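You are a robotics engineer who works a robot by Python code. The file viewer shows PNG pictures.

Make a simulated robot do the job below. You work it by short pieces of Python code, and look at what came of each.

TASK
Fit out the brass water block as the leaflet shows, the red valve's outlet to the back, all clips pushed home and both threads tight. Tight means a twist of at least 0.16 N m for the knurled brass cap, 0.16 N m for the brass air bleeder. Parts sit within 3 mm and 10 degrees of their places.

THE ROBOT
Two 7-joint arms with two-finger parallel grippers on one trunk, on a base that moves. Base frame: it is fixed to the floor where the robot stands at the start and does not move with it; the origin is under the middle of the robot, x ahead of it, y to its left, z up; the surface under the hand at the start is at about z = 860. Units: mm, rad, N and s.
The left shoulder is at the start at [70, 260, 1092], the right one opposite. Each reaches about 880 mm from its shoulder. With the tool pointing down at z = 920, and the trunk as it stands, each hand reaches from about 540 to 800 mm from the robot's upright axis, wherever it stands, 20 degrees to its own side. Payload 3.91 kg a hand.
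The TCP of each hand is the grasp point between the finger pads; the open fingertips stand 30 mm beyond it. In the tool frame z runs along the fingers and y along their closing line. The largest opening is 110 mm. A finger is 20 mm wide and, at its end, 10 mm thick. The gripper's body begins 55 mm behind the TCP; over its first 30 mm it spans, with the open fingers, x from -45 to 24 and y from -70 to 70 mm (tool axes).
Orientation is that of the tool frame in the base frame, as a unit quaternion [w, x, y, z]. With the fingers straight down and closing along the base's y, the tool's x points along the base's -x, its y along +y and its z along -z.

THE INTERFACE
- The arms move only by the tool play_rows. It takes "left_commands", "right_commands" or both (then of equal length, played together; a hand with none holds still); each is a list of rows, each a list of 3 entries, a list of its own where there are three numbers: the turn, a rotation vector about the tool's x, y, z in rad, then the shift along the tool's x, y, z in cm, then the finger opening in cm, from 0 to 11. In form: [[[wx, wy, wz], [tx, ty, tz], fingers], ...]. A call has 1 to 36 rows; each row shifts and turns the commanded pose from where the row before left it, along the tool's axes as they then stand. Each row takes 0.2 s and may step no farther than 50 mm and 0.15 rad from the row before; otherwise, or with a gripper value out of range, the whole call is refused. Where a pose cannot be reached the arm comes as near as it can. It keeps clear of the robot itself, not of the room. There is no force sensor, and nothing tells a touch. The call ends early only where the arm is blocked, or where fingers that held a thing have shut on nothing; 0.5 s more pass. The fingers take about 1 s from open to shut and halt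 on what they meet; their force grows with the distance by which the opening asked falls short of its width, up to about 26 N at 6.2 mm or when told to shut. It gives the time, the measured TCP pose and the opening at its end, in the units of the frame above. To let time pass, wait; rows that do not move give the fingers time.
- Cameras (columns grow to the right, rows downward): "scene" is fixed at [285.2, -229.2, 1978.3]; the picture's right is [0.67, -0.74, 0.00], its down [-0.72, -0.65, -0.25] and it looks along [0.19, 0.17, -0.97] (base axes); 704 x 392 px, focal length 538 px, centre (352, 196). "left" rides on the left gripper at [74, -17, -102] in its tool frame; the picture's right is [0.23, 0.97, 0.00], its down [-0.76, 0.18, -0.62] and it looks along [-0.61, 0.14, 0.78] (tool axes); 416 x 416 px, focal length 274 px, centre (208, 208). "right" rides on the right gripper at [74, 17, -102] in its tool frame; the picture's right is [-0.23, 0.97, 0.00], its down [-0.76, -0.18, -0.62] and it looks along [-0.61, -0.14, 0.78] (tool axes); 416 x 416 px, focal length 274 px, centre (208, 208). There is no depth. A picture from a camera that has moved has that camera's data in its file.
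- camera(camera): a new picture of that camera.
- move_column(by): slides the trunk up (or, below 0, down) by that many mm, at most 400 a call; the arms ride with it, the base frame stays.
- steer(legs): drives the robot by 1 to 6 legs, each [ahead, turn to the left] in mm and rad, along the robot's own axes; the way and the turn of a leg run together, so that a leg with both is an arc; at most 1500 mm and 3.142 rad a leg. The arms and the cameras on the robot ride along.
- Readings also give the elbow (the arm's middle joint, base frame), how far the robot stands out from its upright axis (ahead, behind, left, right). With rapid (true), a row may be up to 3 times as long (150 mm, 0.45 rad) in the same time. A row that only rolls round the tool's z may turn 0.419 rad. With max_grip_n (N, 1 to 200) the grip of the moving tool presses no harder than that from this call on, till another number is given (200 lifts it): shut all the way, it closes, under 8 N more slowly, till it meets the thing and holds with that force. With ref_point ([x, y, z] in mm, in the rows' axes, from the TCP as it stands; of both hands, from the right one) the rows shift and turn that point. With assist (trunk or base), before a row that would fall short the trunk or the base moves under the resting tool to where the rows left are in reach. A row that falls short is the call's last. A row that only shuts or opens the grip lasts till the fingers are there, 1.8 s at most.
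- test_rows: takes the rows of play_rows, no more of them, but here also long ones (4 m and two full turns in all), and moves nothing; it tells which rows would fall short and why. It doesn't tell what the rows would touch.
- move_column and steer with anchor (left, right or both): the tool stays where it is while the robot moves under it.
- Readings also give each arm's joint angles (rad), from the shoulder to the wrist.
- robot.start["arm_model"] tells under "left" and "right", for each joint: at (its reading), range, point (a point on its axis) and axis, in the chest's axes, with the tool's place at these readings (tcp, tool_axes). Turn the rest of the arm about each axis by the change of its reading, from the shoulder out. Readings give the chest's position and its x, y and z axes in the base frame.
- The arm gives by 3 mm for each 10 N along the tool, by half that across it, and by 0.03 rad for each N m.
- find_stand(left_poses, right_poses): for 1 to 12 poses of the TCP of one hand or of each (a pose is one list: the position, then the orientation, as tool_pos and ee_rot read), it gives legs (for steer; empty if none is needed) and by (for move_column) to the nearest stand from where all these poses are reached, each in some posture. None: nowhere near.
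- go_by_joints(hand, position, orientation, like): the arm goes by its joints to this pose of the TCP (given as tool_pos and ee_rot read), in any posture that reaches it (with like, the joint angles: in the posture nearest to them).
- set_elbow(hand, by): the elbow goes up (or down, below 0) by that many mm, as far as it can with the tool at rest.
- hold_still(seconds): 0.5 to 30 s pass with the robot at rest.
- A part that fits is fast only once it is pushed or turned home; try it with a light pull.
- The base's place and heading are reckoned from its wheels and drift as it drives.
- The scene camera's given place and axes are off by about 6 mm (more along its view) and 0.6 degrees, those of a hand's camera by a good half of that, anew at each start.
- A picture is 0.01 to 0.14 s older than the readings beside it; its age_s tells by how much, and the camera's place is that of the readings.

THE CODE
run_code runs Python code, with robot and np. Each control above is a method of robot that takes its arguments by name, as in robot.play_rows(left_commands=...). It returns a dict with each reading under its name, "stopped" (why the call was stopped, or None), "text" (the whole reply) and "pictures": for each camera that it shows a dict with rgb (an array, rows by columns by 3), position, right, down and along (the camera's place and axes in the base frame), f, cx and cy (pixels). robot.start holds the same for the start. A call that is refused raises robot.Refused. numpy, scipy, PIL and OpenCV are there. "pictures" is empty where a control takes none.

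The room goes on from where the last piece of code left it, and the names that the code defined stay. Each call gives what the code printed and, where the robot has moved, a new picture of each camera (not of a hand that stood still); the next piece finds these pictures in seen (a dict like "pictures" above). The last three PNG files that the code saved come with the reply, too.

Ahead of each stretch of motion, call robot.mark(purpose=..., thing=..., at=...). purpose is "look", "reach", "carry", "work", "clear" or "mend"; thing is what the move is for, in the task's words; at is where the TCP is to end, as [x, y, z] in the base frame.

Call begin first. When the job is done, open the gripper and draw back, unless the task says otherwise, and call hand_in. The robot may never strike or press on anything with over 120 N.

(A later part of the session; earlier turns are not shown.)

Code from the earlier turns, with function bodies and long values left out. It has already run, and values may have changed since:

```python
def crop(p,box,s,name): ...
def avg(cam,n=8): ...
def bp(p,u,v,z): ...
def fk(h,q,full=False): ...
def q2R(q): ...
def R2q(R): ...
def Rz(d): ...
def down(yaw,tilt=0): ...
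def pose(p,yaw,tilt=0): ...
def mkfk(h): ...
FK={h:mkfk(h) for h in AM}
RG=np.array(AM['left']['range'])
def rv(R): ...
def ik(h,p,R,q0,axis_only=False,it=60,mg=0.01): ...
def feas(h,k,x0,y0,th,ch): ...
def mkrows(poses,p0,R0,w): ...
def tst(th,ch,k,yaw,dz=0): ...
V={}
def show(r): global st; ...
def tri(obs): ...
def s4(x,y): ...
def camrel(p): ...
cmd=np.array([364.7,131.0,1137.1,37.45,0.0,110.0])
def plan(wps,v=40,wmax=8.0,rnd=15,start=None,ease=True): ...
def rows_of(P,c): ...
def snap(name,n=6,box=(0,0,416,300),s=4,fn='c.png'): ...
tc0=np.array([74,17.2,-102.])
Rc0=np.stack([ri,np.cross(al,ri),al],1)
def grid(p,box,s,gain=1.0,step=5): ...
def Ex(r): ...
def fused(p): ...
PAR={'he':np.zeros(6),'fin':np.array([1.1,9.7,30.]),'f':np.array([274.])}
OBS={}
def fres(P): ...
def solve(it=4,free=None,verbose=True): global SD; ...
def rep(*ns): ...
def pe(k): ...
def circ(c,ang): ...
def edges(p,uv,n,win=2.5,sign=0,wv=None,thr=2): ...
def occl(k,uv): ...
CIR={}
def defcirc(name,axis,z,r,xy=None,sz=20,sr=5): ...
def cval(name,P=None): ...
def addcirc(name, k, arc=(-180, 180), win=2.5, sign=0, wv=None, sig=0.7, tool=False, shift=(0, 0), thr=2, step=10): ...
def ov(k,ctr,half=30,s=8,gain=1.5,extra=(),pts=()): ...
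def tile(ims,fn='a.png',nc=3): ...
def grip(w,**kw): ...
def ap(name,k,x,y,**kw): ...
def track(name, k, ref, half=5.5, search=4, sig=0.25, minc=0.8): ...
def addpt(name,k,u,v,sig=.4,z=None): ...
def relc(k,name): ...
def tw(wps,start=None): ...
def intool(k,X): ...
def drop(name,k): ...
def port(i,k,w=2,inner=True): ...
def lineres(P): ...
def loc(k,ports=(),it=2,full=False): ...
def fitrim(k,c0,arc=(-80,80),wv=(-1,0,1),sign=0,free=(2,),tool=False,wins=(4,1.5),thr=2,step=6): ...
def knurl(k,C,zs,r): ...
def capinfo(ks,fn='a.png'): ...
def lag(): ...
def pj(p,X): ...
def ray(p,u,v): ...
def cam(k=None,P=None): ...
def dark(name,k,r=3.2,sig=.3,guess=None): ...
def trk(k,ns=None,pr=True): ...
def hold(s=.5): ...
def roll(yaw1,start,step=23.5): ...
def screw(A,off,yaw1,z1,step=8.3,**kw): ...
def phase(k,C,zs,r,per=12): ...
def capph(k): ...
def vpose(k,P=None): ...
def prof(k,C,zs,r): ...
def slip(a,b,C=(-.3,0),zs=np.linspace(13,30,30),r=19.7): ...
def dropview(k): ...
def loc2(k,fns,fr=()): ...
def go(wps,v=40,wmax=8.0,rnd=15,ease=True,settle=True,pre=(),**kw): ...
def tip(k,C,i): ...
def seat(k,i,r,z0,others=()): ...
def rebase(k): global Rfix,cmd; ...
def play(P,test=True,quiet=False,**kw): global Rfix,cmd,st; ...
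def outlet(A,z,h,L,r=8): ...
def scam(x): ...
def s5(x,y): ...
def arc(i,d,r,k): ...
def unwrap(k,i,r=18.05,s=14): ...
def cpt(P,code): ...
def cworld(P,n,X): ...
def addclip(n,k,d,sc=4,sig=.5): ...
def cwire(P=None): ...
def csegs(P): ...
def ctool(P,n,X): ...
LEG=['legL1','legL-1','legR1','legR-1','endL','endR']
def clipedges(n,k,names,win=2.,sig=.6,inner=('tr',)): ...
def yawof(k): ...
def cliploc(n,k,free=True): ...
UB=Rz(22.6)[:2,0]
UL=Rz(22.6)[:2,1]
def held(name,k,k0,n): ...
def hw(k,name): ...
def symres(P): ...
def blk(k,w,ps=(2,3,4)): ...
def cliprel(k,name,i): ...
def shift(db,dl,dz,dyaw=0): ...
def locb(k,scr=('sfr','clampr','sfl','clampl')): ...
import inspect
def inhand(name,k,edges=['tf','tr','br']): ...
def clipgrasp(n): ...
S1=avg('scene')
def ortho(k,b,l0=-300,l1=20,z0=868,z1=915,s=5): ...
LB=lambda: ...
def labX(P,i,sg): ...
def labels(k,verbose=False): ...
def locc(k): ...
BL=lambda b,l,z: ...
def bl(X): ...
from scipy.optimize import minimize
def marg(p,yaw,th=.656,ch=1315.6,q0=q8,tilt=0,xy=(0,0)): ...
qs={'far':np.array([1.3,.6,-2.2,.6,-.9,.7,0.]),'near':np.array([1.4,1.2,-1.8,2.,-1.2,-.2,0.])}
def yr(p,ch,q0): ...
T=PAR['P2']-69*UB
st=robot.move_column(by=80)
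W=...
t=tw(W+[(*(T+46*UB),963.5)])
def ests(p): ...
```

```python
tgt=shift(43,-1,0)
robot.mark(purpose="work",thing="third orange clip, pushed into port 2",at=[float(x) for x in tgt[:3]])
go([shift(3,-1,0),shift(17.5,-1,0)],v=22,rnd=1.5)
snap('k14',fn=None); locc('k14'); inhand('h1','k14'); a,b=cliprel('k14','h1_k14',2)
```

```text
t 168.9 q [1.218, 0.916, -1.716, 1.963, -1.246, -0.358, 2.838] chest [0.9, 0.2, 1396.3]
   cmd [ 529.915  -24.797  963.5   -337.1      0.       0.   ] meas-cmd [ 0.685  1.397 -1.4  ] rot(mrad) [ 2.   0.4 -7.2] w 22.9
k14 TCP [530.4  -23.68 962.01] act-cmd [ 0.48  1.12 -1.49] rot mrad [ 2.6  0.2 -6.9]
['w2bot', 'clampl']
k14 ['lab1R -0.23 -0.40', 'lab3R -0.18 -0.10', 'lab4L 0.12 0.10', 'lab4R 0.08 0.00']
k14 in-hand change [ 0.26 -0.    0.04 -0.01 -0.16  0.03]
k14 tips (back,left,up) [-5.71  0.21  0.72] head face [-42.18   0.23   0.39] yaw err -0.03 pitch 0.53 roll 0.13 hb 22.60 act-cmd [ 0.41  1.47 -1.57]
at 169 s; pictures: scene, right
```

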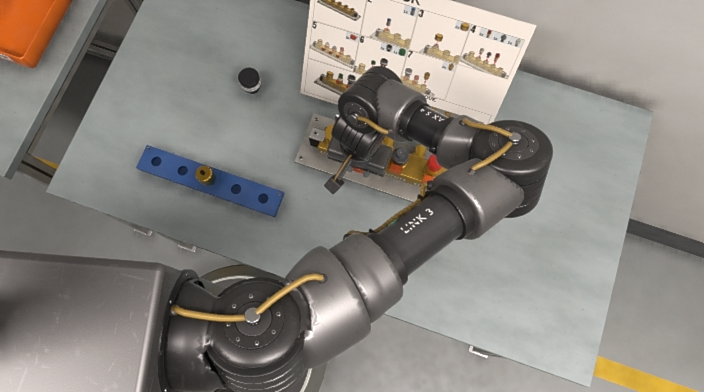

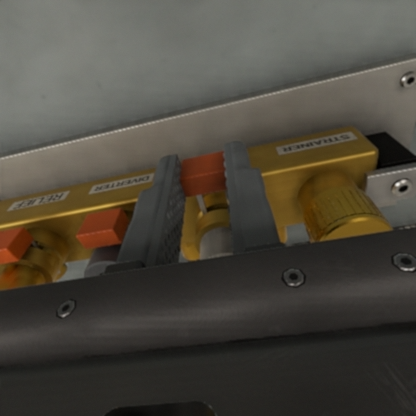

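```python
go([shift(3,-.1,-.5),shift(27.0,-.1,-.5)],v=22,rnd=1.5)
snap('k15'); locc('k15'); inhand('h1','k15'); a,b=cliprel('k15','h1_k15',2)
```

```text
t 169.9 q [1.229, 0.899, -1.7, 1.861, -1.239, -0.305, 2.754] chest [-2.6, -0.1, 1397.3]
   cmd [ 554.88   -14.514  963.    -337.1      0.       0.   ] meas-cmd [-2.38   0.014 -1.1  ] rot(mrad) [ 2.3  8.6 -5.3] w 22.9
k15 TCP [552.6  -14.51 961.86] act-cmd [-2.28  0.   -1.14] rot mrad [ 3.1  8.9 -5.1]
['slotlo@3', 'slotlo@4', 'g3bot']
k15 ['lab1R 0.08 0.00', 'lab2L -0.03 -0.10', 'lab2R -0.07 0.10', 'lab3L -0.02 0.10', 'lab3R -0.15 0.00', 'lab4L 0.25 0.50']
k15 in-hand change [ 0.06 -0.    0.15 -0.01 -0.43  0.04]
k15 tips (back,left,up) [18.31  0.26  0.4 ] head face [-18.15   0.22   0.18] yaw err 0.06 pitch 0.34 roll 0.37 hb 22.60 act-cmd [-2.24  0.3  -1.14]
at 170 s; pictures: scene, right, c.png
```

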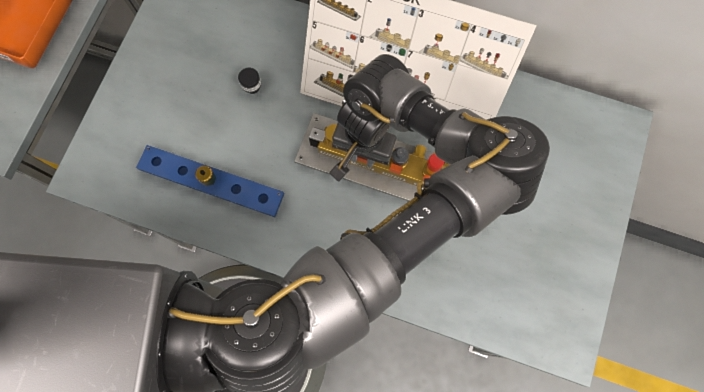

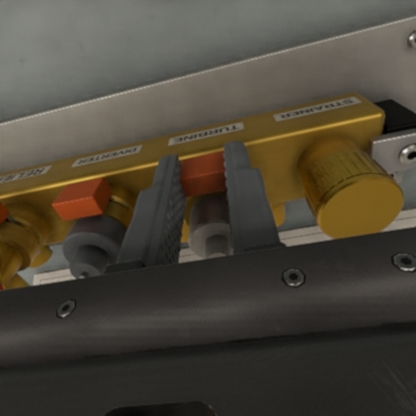

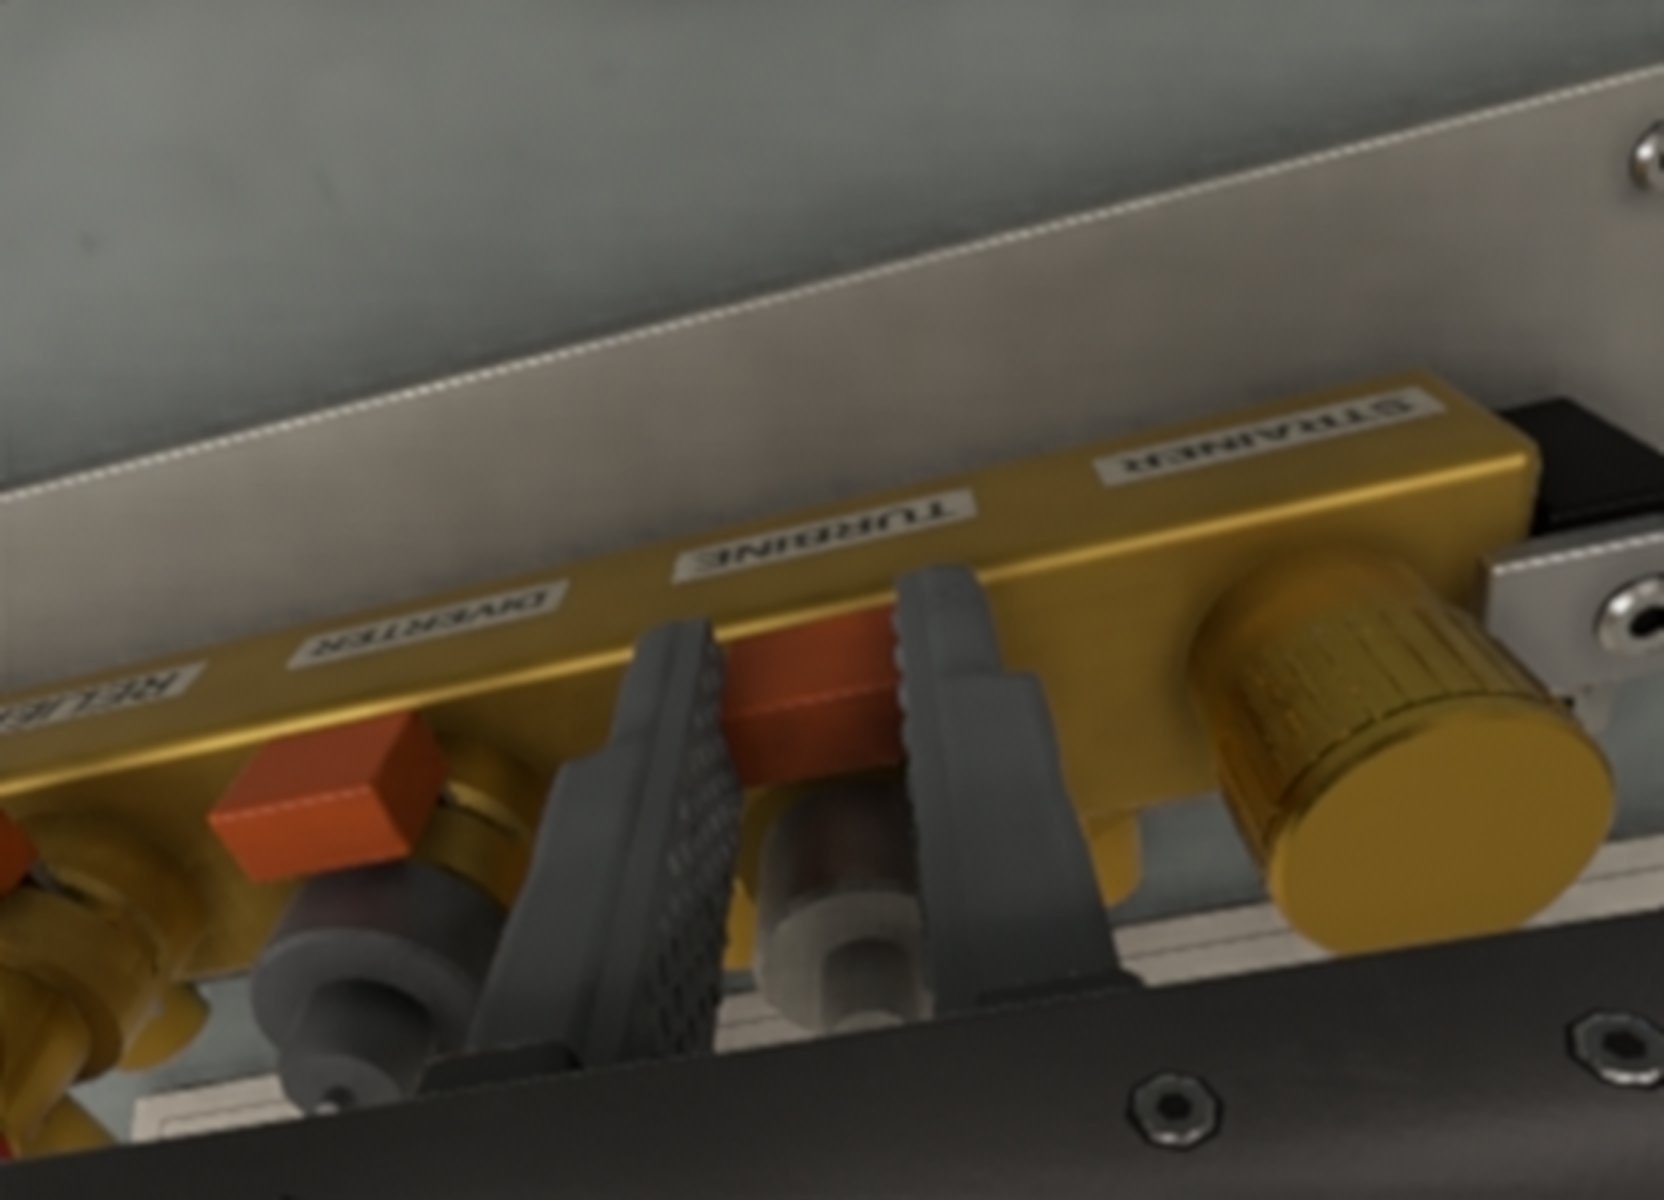

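```python
go([shift(-3.9,0,0)],v=25,rnd=2)
snap('k16',fn=None); locc('k16'); inhand('h1','k16'); cliprel('k16','h1_k16',2)
def views(X,mx=12):
    out=[]
    for k in V:
        try: c=cam(k)
        except Exception: continue
        uv=pj(c,np.array(X,float)); d=(np.array(X)-np.array(c['position']))@np.array(c['along'])
        if d>0 and 15<uv[0]<401 and 15<uv[1]<275-uv[0]*.15: out.append((round(float(d)),k))
    return sorted(out)[:mx]
vg=views((506.2,-223.3,875),20); vb=views((538,306,890),8); print(vg,vb)
tile([ov(k,np.array((506.2,-223.3,875.)),28,5,1.5) for _,k in vg],nc=5,fn='a.png')
tile([ov(k,np.array((538,306,890.)),32,6,1.6) for _,k in vb],nc=4,fn='b.png')
tile([grid(S1,(300,10,490,150),8,.9,step=1000)],fn='c.png')
```

```text
t 170.5 q [1.227, 0.902, -1.698, 1.876, -1.241, -0.318, 2.766] chest [0.1, -0.1, 1395.8]
   cmd [ 551.279  -16.012  963.    -337.1      0.       0.   ] meas-cmd [ 1.021  1.412 -1.1  ] rot(mrad) [ 5.5  3.2 -7.2] w 22.9
k16 TCP [552.42 -14.42 961.85] act-cmd [ 1.14  1.59 -1.15] rot mrad [ 5.8  2.7 -5.8]
['slotlo@3', 'slotlo@4', 'g3bot', 'w2bot']
k16 ['lab1R 0.05 -0.10', 'lab2L 0.00 -0.10', 'lab2R -0.05 0.10', 'lab3L 0.04 0.00', 'lab3R -0.08 0.10', 'lab4L 0.21 0.40']
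k16 in-hand change [ 0.07  0.    0.1   0.01 -0.48 -0.11]
k16 tips (back,left,up) [18.21  0.36  0.82] head face [-18.26   0.25   0.32] yaw err 0.18 pitch 0.78 roll 0.36 hb 22.60 act-cmd [ 1.07  1.68 -1.11]
[(199, 'v12'), (235, 'v11'), (288, 't13'), (304, 'r6'), (314, 't12'), (331, 'r5'), (334, 't11'), (348, 'v7'), (351, 'r4'), (380, 't4'), (487, 'v0')] [(459, 'v1'), (490, 'v0')]
at 170 s; pictures: scene, a.png, b.png, c.png
```

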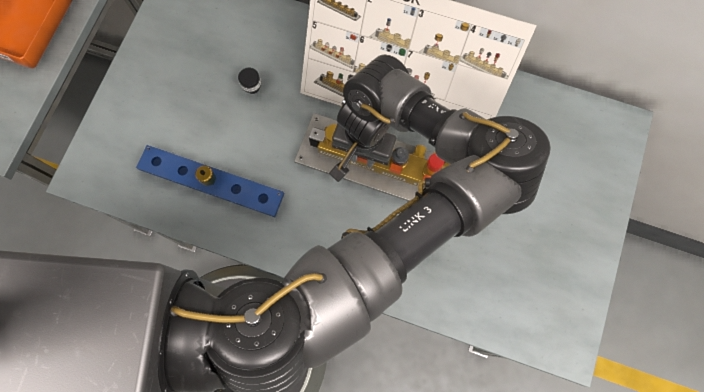

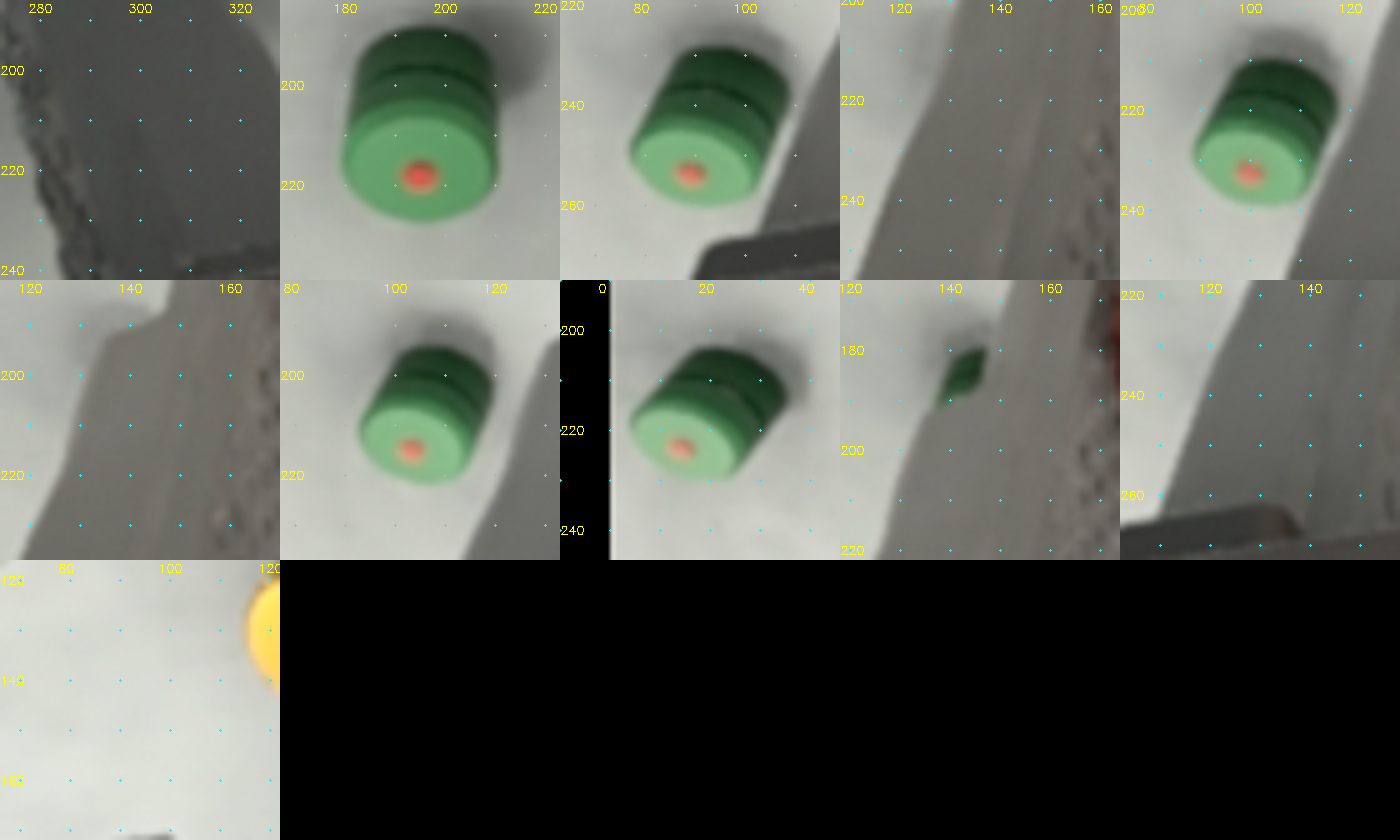

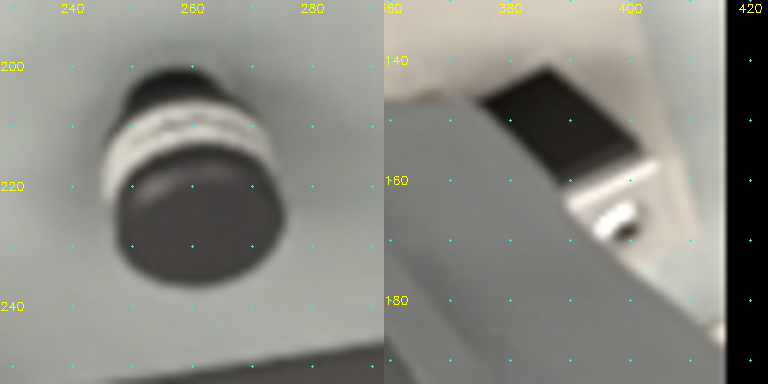

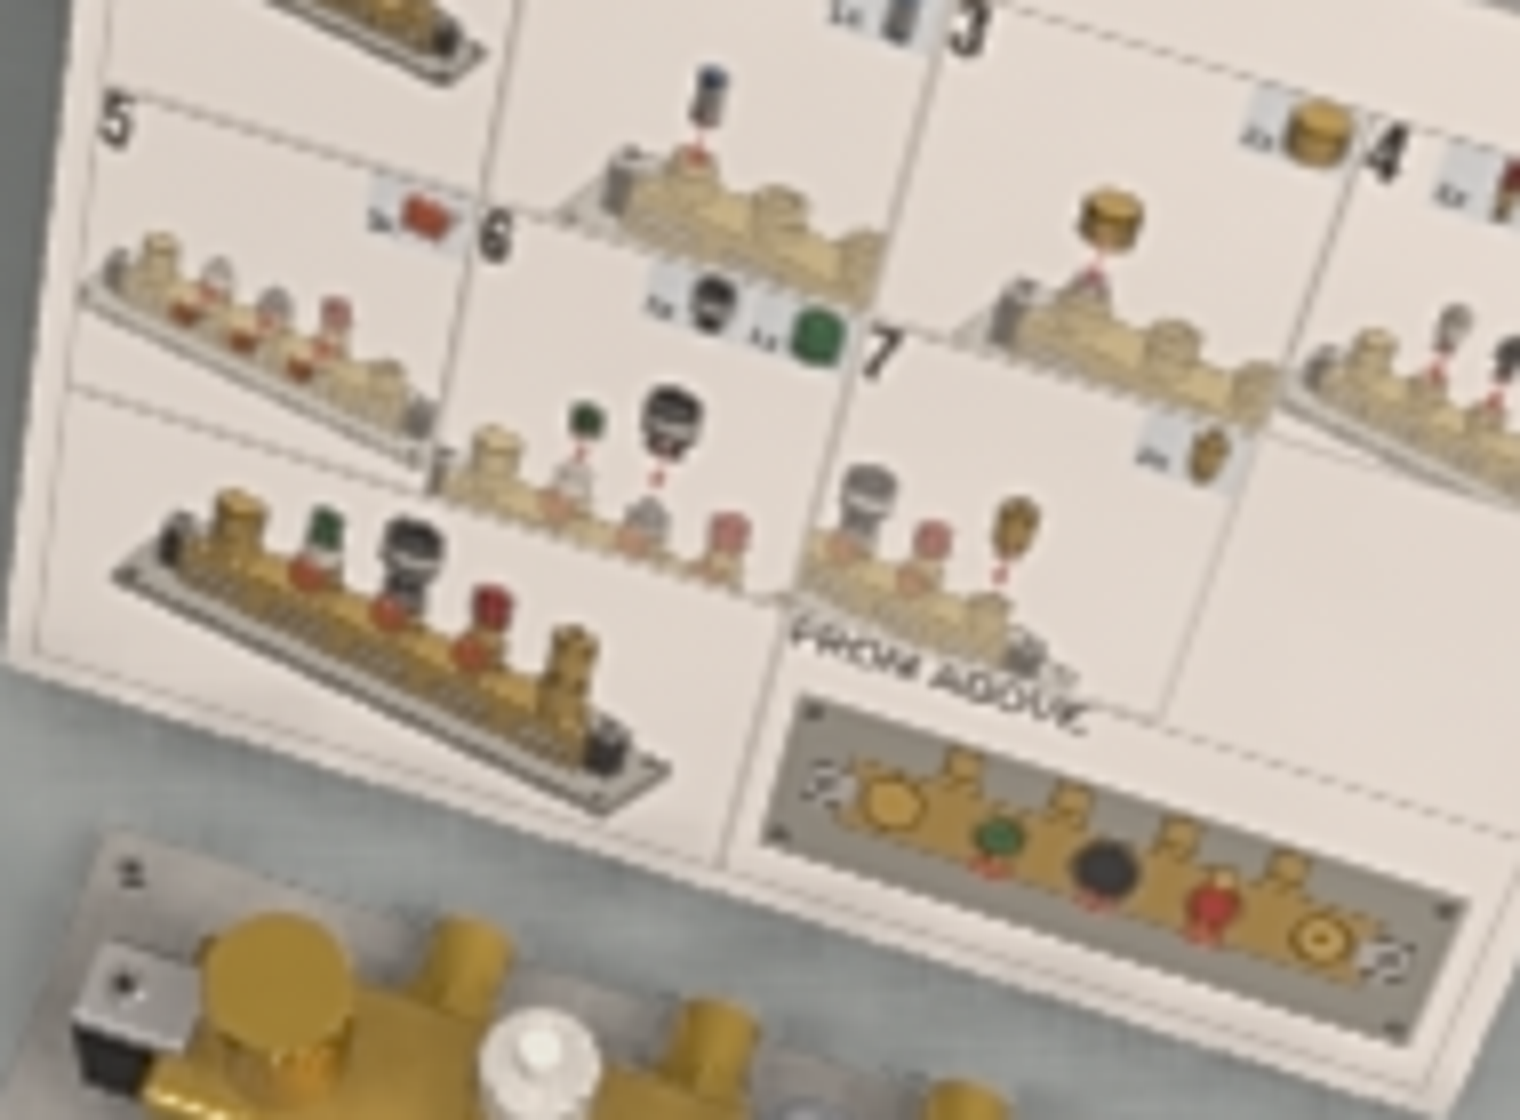

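```python
Gg=np.array([506.2,-223.3]); w1=shift(-26,0,2)
W=[(*w1,0,42),(*(Gg+8*UL+5*UB),950,-287,0,46),(*Gg,936,-285,0,46)]
t=tw(W+[(*Gg,895)]); print(t); assert 'every row' in t
robot.mark(purpose="clear",thing="third orange clip",at=[float(x) for x in w1[:3]])
c=cmd.copy(); c[:2]+=.7*UB; c[5]=38
play([c],test=False,quiet=True)
if st['right_width']<33: grip(38)
robot.mark(purpose="reach",thing="green head",at=[float(Gg[0]),float(Gg[1]),895.])
go(W,v=40,wmax=7.8,rnd=7)
snap('g1')
print(PAR['gdot'])
```

```text
every row is in reach
   cmd [ 551.926  -15.743  963.    -337.1      0.      38.   ] meas-cmd [ 3.774  0.143 -0.2  ] rot(mrad) [ 5.5  3.2 -7.2] w 38.3
t 173.5 q [1.042, 1.414, -1.834, 2.063, -0.874, -0.41, 1.429] chest [1.0, -0.1, 1394.7]
   cmd [ 506.2 -223.3  936.  -285.     0.    46. ] meas-cmd [ 2.7  0.5 -2.6] rot(mrad) [ 2.  4. -2.] w 45.8
[ 506.128 -223.294  884.2  ]
at 173 s; pictures: scene, right, c.png
```

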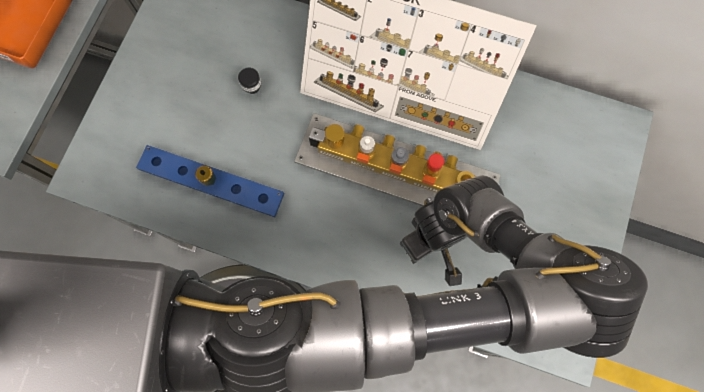

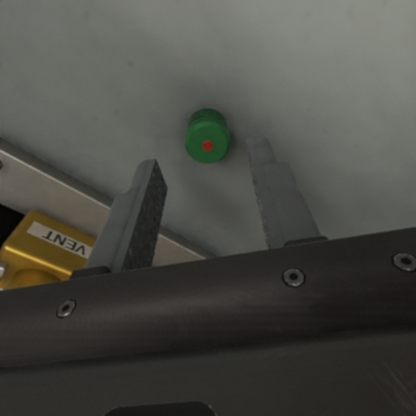

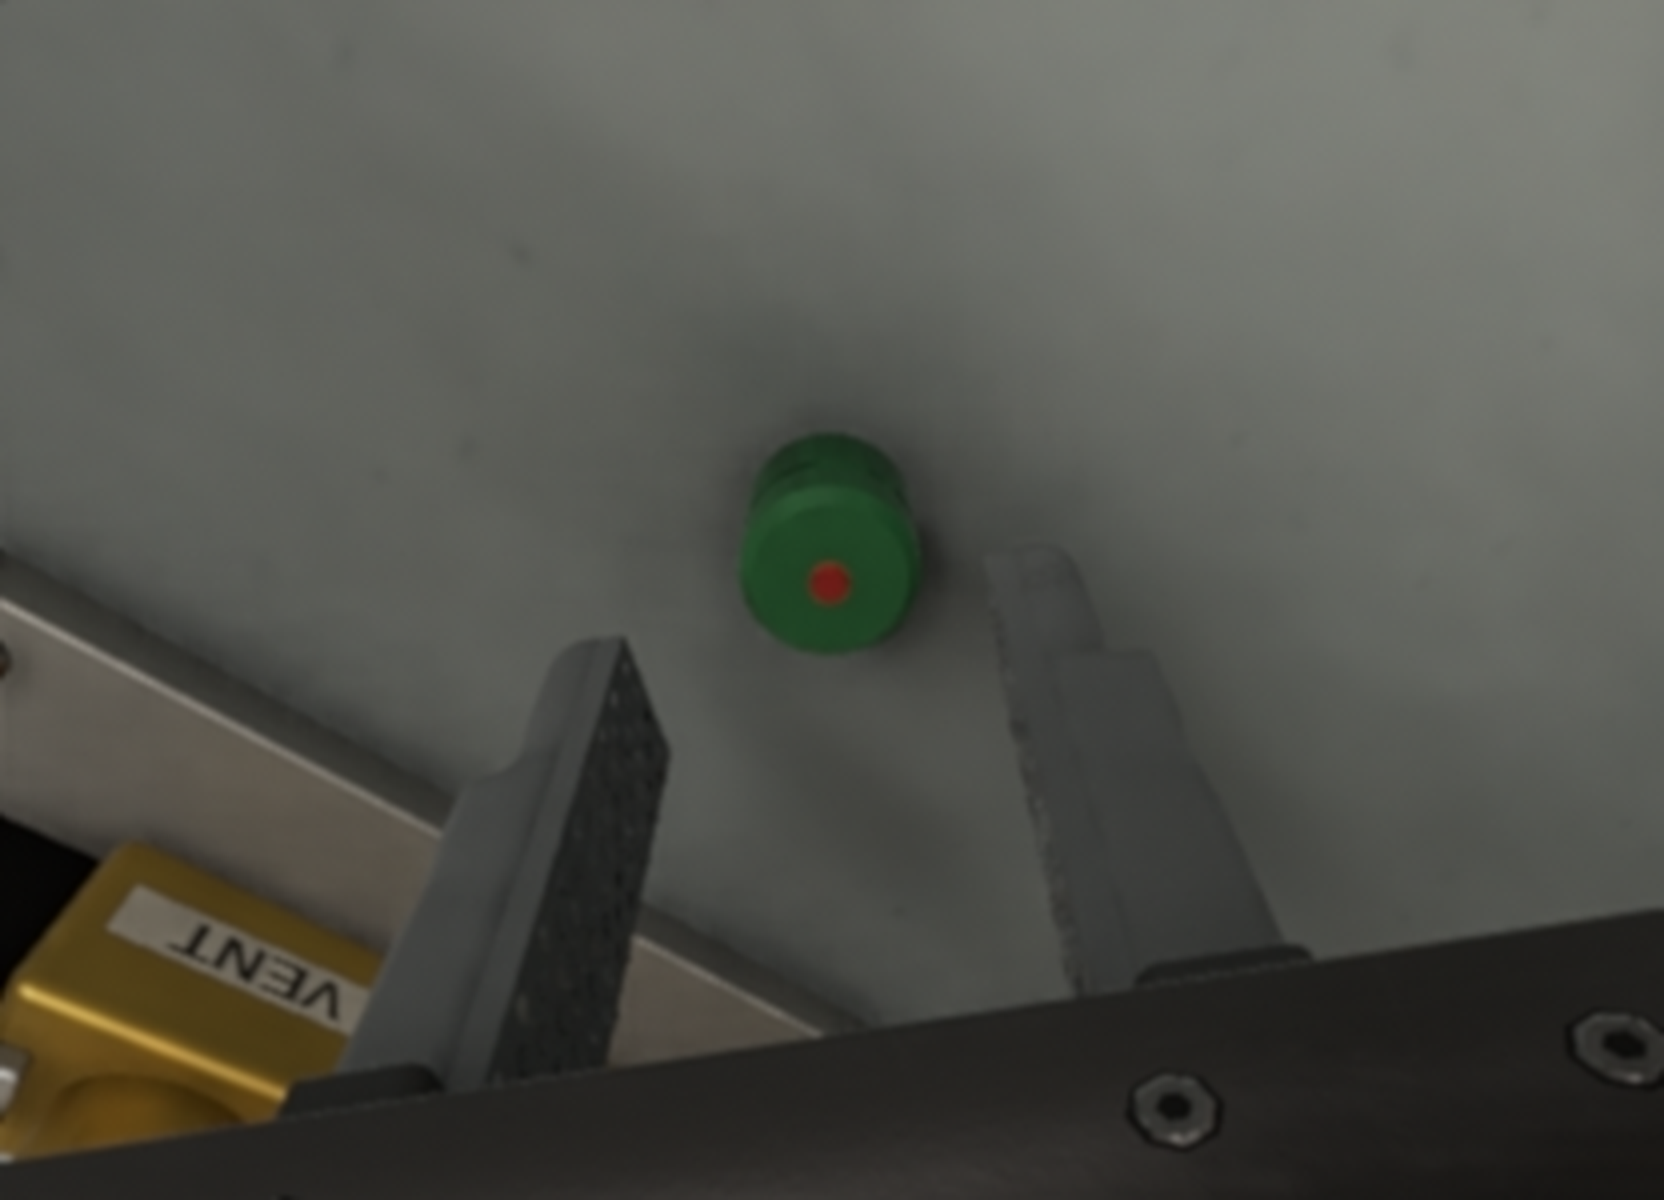

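```python
def reddot(k,uv0):
    f=V[k]['f32']; u,v=np.round(uv0).astype(int); P=f[v-12:v+13,u-12:u+13]; d=(P[...,0]-P[...,1]); w=np.clip((d-d.min()*.3-d.max()*.2)/(.4*(d.max()-d.min())),0,1); w=w*(d>(d.min()*.6+d.max()*.4))
    yy,xx=np.mgrid[v-12:v+13,u-12:u+13]+.5; return (w*xx).sum()/w.sum(),(w*yy).sum()/w.sum()
print([n for n in PAR if n.startswith('gr')], [n for n in CIR])
uv=reddot('g1',(829/4,583/4)); print(uv); addpt('gdot','g1',*uv,sig=.25); labels('g1',True)
defcirc('grbot','grax',861,13,xy=PAR['gdot'][:2],sz=.5); defcirc('grtop','grax',883.5,11.5,sz=2)
OBS['grtie']=(['grax','gdot'],lambda P:(P['grax']-P['gdot'][:2])/.1)
def gcirc(k,w): addcirc('grbot',k,(115,245),win=w,wv=(1,-1,0),thr=1); addcirc('grtop',k,(-55,55),win=w,wv=(1,-1,0),thr=1)
for w in(4,2,1.5):
    for k in('g1','v11','t13'): gcirc(k,w)
    solve(3,free=['g1','gdot','grax','grbot','grtop'],verbose=False)
print(PAR['gdot'],cval('grbot'),cval('grtop')); print(intool('g1',cval('grbot')[:3]),vpose('g1')[0]-cmd[:3])
tile([ov(k,np.array((506.2,-223.3,875.)),32,8,1.5) for k in('g1','v11','t13')])
```

```text
['greytip'] ['redrim', 'p1in', 'p1out', 'st_top', 'st_bot', 'captop', 'capbot', 'caprim', 'pout@2', 'pin@2', 'pout@3', 'pin@3', 'pout@4', 'pin@4', 'ch_rim', 'wtop', 'wbot', 'gtop', 'gbot', 'gboss', 'btip', 'btop', 'slotlo@2', 'slothi@2', 'slotlo@3', 'slothi@3', 'slotlo@4', 'slothi@4', 'g3bot', 'w2bot']
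(np.float64(207.3828466635), np.float64(145.78382898080906))
g1 ['lab5R 0.37 0.50']
[ 506.299 -223.466  884.086] [ 506.335 -223.474  860.717   13.388] [ 506.335 -223.474  880.969   13.178]
[ 1.663  1.565 72.699] [ 2.37   0.749 -2.588]
at 173 s; pictures: a.png
```

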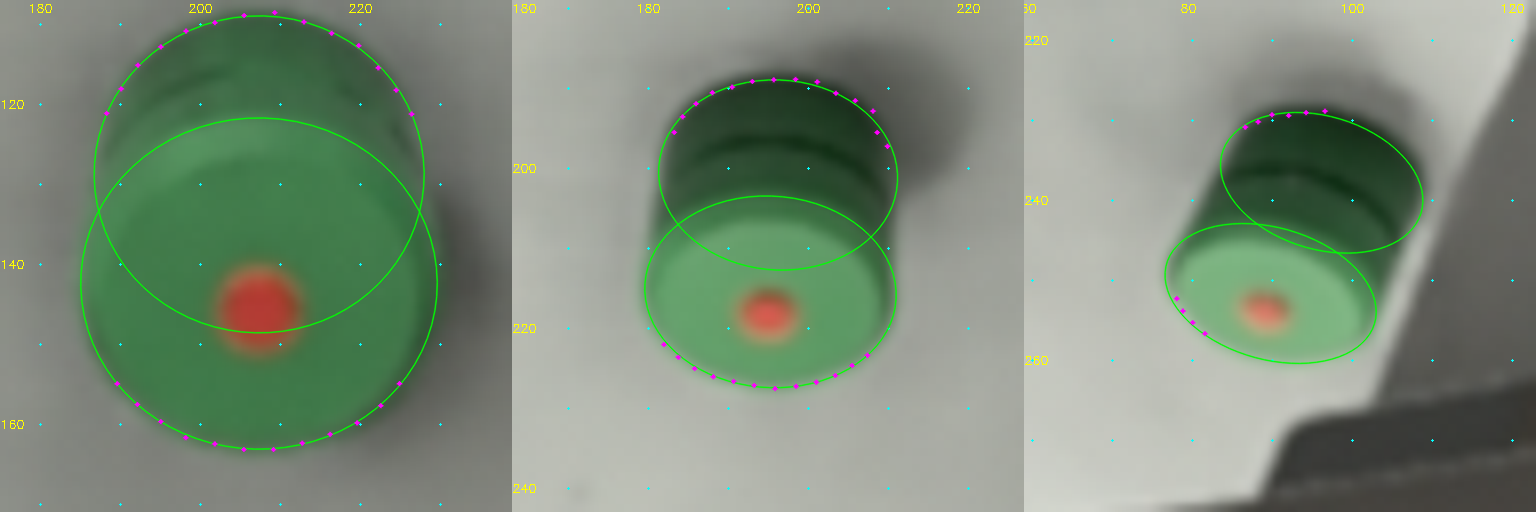

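```python
d=vpose('g1')[0]-cmd[:3]; G=PAR['grax']
go([(G[0]-d[0],G[1]-d[1],920,None,0,42),(None,None,895.5-d[2],None,0,38)],v=30,rnd=4)
snap('g2',fn=None)
def gloc(k):
    vpose(k); uv=reddot(k,pj(cam(k),PAR['gdot'])); addpt('gdot',k,*reddot(k,uv),sig=.25); solve(3,free=[k],verbose=False)
    for w in(2.5,1.5):
        gcirc(k,w); solve(3,free=[k,'g1','gdot','grax','grbot','grtop'],verbose=False)
    print(PAR['gdot'],cval('grbot'),cval('grtop')); print('bottom in tool',intool(k,cval('grbot')[:3]),'dot',intool(k,PAR['gdot']),'act-cmd',vpose(k)[0]-cmd[:3])
gloc('g2'); tile([ov('g2',np.array((506.2,-223.3,875.)),45,8,1.5)])
```

```text
t 174.4 q [0.949, 1.354, -1.862, 1.972, -0.737, -0.429, 1.365] chest [0.7, -0.0, 1394.7]
   cmd [ 503.966 -224.222  898.088 -285.       0.      38.   ] meas-cmd [ 2.334 -0.378 -2.688] rot(mrad) [ 5.6 -0.7 -2. ] w 38.1
[ 506.297 -223.462  884.079] [ 506.325 -223.46   860.7     13.451] [ 506.325 -223.46   881.333   13.021]
bottom in tool [-0.013 -0.726 33.943] dot [-0.171 -0.659 10.566] act-cmd [ 1.649  0.689 -3.444]
at 174 s; pictures: scene, right, a.png
```

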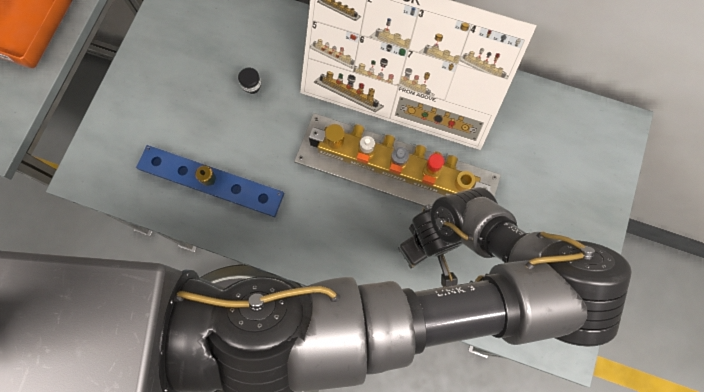

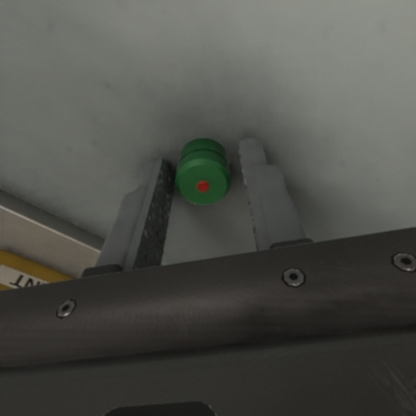

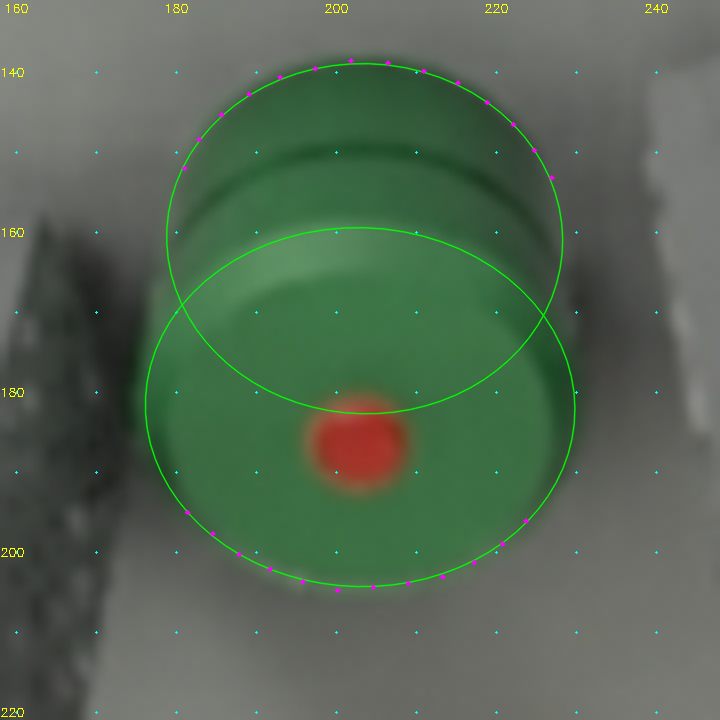

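```python
grip(0,max_grip_n=26)
assert 23<st['right_width']<28
snap('g3',fn=None)
robot.mark(purpose="carry",thing="green head",at=[float(PAR['P2'][0]),float(PAR['P2'][1]),998.])
T=PAR['P2']-[1.0,.6]
go([(None,None,925),(*BL(445,-140,0)[:2],1022,-260),(*T,1036,-247.4),(*T,1021,-247.4)],v=42,wmax=7.8,rnd=8)
snap('g4')
```

```text
cmd [ 503.966 -224.222  898.088 -285.       0.       0.   ] meas-cmd [ 0.834  0.522 -2.888] rot(mrad) [ 5.6 -0.7 -2. ] w 26.3
t 177.6 q [1.482, 0.902, -1.854, 1.904, -1.248, -0.166, 1.255] chest [0.7, -0.1, 1395.1]
   cmd [ 576.076   -4.683 1021.    -247.4      0.       0.   ] meas-cmd [ 2.424 -1.917 -1.3  ] rot(mrad) [  4.4  -0.6 -10.2] w 25.9
at 178 s; pictures: scene, right, c.png
```

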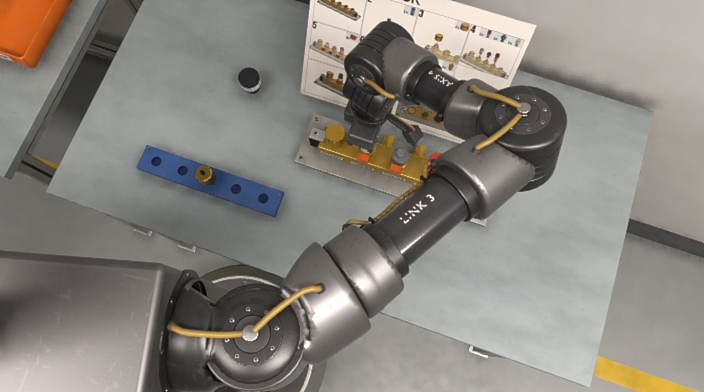

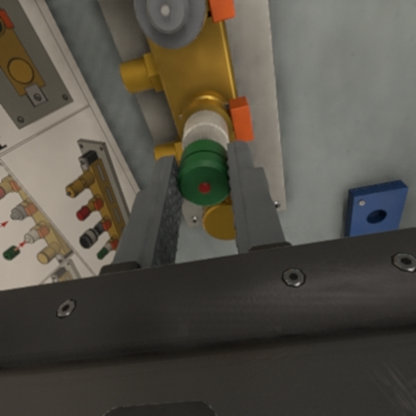

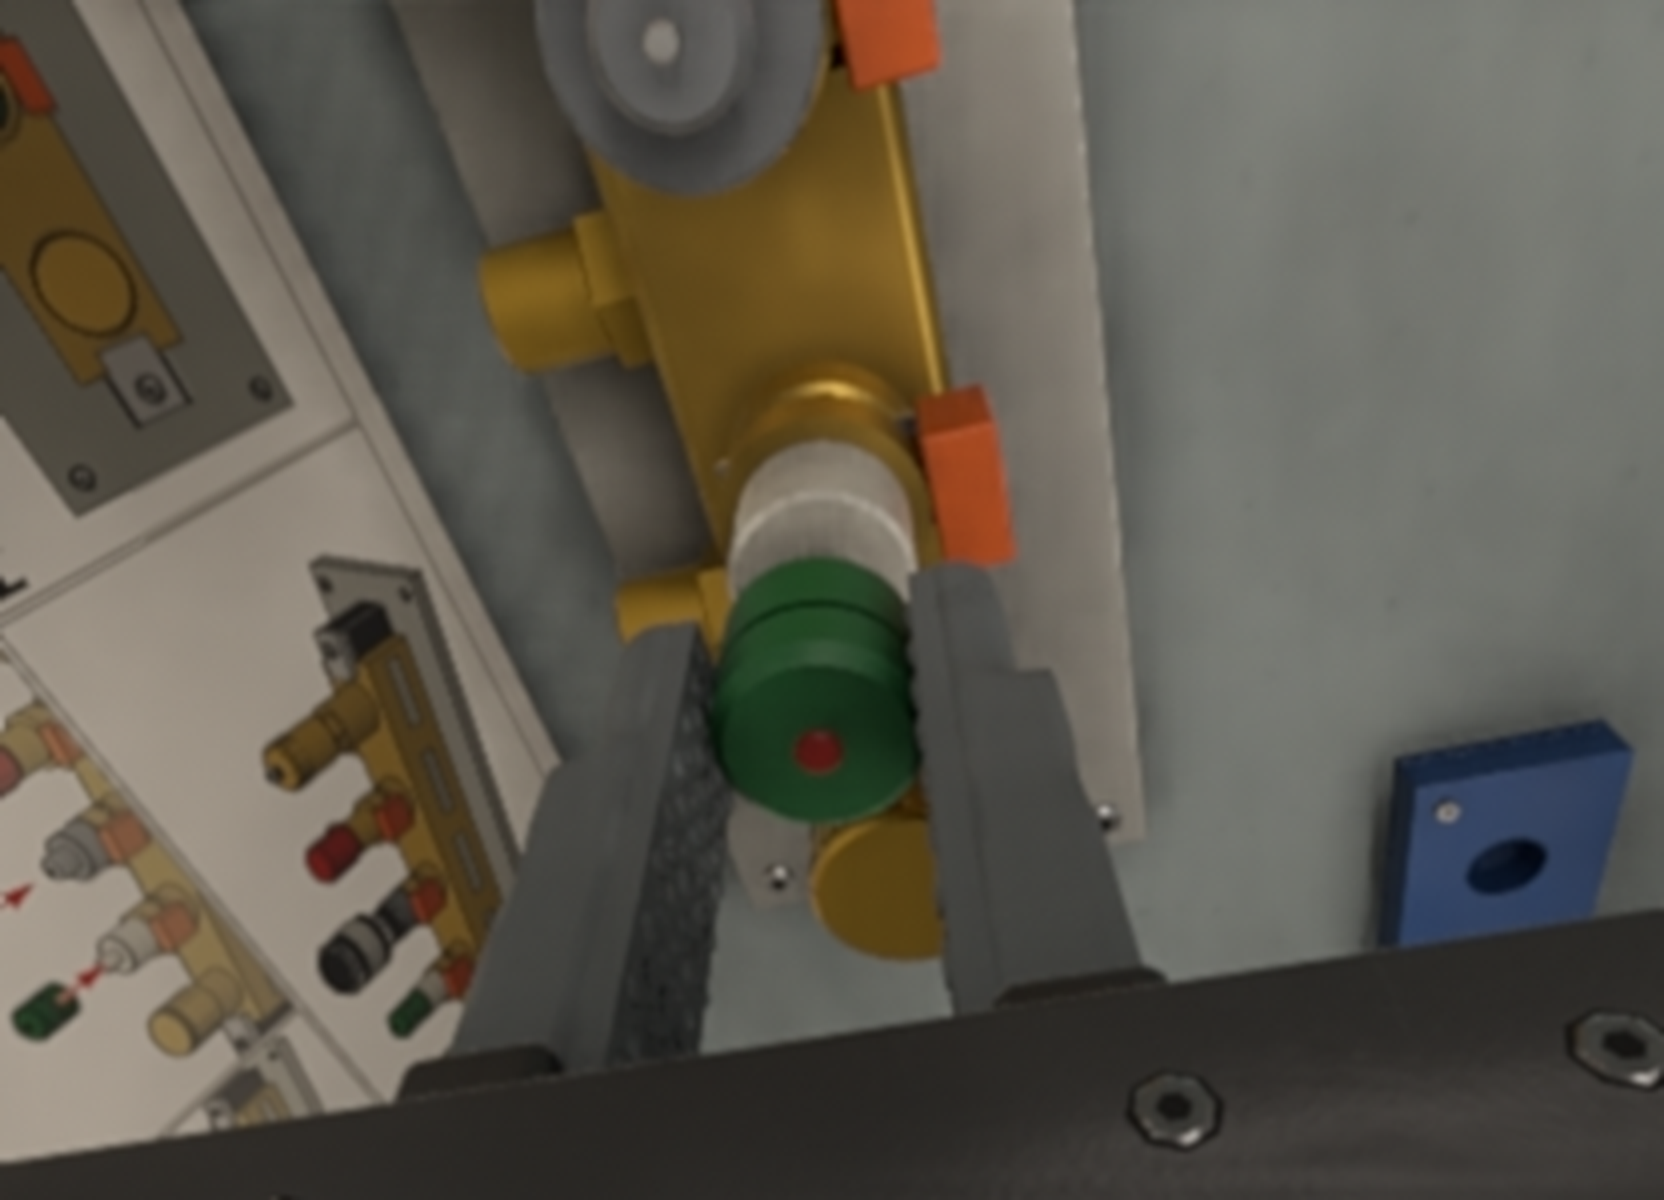

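```python
k='g4'; vpose(k)
for n in('gtip3','sbl','sfl','trayscrew','trayscrew2'): print(n,PAR[n],(4*pj(cam(k),PAR[n])).round(0))
def bright(name,k,r=6,sig=.3,sgn=1):
    uv=pj(cam(k),PAR[name]); f=sgn*V[k]['f32'].mean(2)
    for _ in range(3):
        u,v=np.floor(uv).astype(int)
        if min(u,v)<r or max(u,v)>415-r: return None
        P=f[v-r:v+r+1,u-r:u+r+1]; yy,xx=np.mgrid[v-r:v+r+1,u-r:u+r+1]+.5; m=np.hypot(xx-uv[0],yy-uv[1])<r+.5; lo=np.percentile(P[m],25); hi=P[m].max(); w=np.clip((P-lo-.3*(hi-lo))/(.35*(hi-lo)),0,1)*m
        uv=np.array([(w*xx).sum(),(w*yy).sum()])/w.sum()
    addpt(name,k,*uv,sig=sig); return uv
defcirc('w2top','P2',964,14.6,sz=2,sr=.5); defcirc('g3top','P3',958,17,sz=2,sr=.5)
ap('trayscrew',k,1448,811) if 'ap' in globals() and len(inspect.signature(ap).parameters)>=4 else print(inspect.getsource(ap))
loc2(k,[lambda w:bright('gtip3',k,7),lambda w:dark('sbl',k,2.7,.4),lambda w:addcirc('w2bot',k,(115,245),win=w,wv=(0,0,-1),thr=4),lambda w:addcirc('g3top',k,(-70,70),win=w,wv=(0,0,-1),thr=4)],fr=['g3top'])
print([q[0] for q in OBS if isinstance(q,tuple) and q[1]==k],cval('g3top'),cval('w2bot'))
def ghand(k):
    Cb=fitrim(k,[0,0,33.9,13.45],arc=(115,245),wv=(1,-1,0),free=(0,1),tool=True,thr=1)
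    Ct=fitrim(k,[0,0,33.9-20.63,13.02],arc=(-55,55),wv=(1,-1,0),free=(0,1),tool=True,thr=1)
    D=bp(cam(),*reddot(k,pj(cam(),np.array([0,0,10.5]))),10.55)
    print(k,'bot',Cb,'top',Ct,'dot',D.round(2)); return Cb[0]
for kk in('g2','g3','g4'): Cg=ghand(kk)
print(tip(k,Cg,2))
tile([ov(k,(205,150),60,7,1.2),ov(k,(170,55),55,7,1.2)])
```

```text
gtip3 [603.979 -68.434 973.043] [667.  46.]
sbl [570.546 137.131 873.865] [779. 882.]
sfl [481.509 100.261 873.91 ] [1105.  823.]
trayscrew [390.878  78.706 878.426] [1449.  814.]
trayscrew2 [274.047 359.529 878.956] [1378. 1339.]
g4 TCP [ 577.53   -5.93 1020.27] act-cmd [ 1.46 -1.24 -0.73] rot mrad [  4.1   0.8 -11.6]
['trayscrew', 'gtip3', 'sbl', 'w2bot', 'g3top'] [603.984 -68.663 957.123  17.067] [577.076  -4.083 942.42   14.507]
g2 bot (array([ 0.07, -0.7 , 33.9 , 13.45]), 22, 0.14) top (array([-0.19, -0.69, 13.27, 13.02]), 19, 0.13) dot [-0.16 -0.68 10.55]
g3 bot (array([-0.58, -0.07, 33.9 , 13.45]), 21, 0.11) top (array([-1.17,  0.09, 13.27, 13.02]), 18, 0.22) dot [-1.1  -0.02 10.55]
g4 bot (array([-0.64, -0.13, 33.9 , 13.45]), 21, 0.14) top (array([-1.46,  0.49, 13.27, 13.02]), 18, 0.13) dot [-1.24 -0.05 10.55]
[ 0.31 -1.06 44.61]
at 178 s; pictures: a.png
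```

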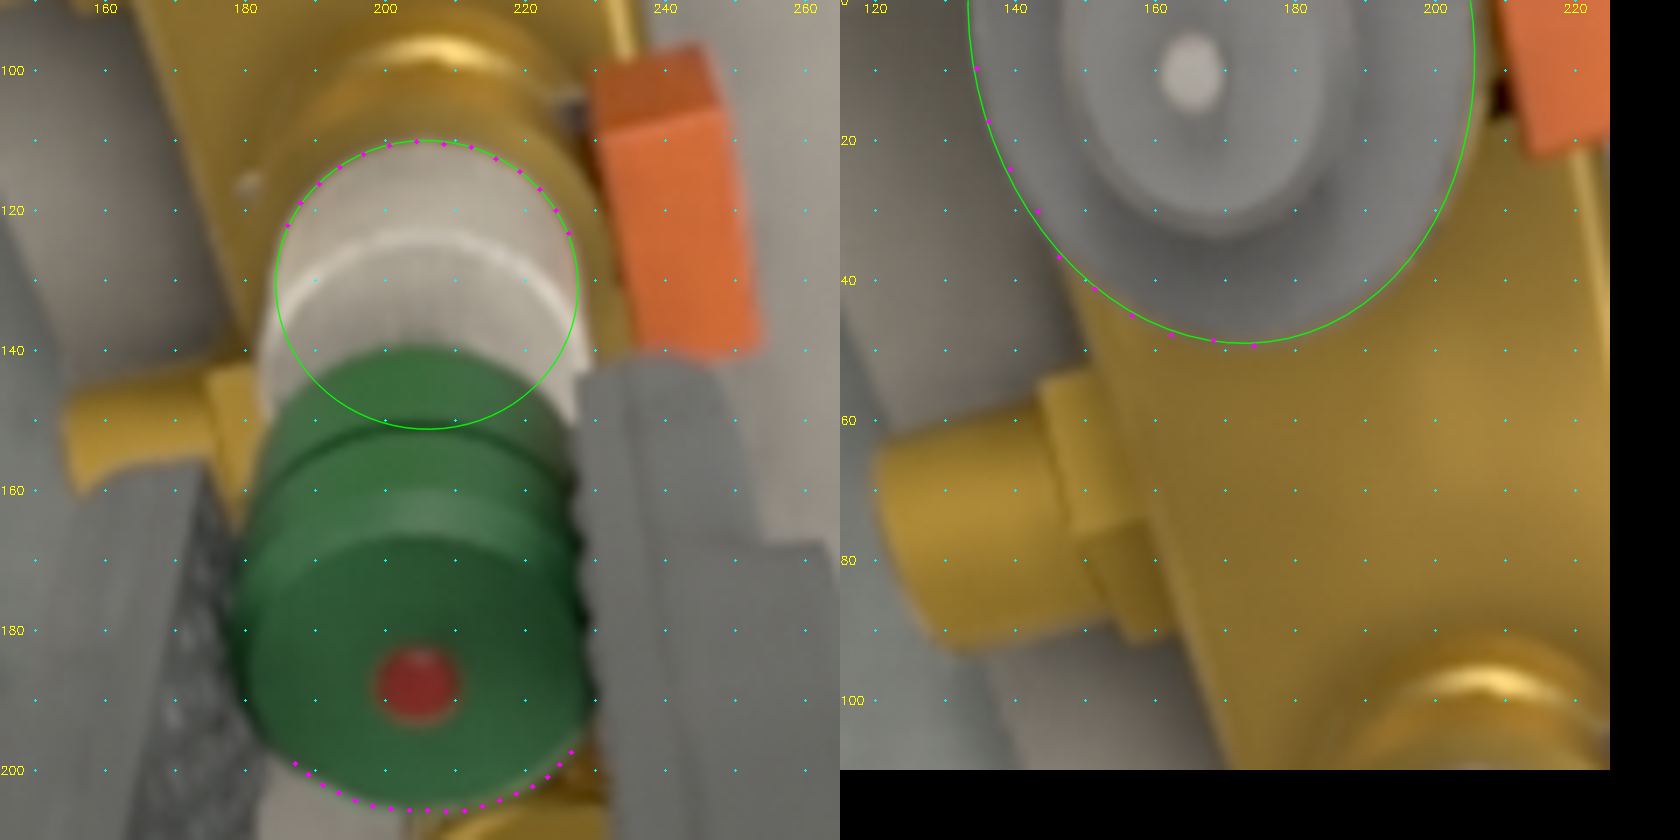

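```python
print(fitrim('g4',[*PAR['P2'],964,14.5],arc=(115,245),wv=(-1,-1,-1),free=(2,),wins=(2,1)))
go([(cmd[0]-.3,cmd[1]+1.0,cmd[2]-4),(None,None,cmd[2]-15)],v=15,rnd=1)
def locP2(k):
    loc2(k,[lambda w:bright('gtip3',k,7),lambda w:bright('trayscrew',k,5,.5),lambda w:dark('sbl',k,2.7,.4),lambda w:dark('sfl',k,2.7,.4),lambda w:addcirc('w2bot',k,(115,245),win=w,wv=(0,0,-1),thr=4),lambda w:addcirc('g3top',k,(-100,100),win=w,wv=(0,0,-1),thr=4)])
    print([q[0] for q in OBS if isinstance(q,tuple) and q[1]==k]); Cg=ghand(k); print('bottom',tip(k,Cg,2)+[0,0,PAR['pout'][0]])
snap('g5'); locP2('g5')
```

```text
(array([577.08,  -4.08, 963.09,  14.5 ]), 21, 0.13)
t 178.6 q [1.45, 0.888, -1.857, 1.876, -1.225, -0.185, 1.232] chest [0.5, -0.2, 1395.2]
   cmd [ 575.776   -3.683 1006.    -247.4      0.       0.   ] meas-cmd [ 1.624 -1.117  1.4  ] rot(mrad) [ 4.4 -0.6 -7.4] w 25.9
g5 TCP [ 577.23   -3.98 1007.02] act-cmd [ 1.45 -0.29  1.02] rot mrad [ 3.  -1.1 -5.2]
['trayscrew', 'sbl', 'w2bot', 'g3top']
g5 bot (array([-0.56,  0.02, 33.9 , 13.45]), 20, 0.11) top (array([-1.38,  0.39, 13.27, 13.02]), 18, 0.11) dot [-1.22 -0.05 10.55]
bottom [ -0.04    0.72  973.125]
at 179 s; pictures: scene, right, c.png
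```

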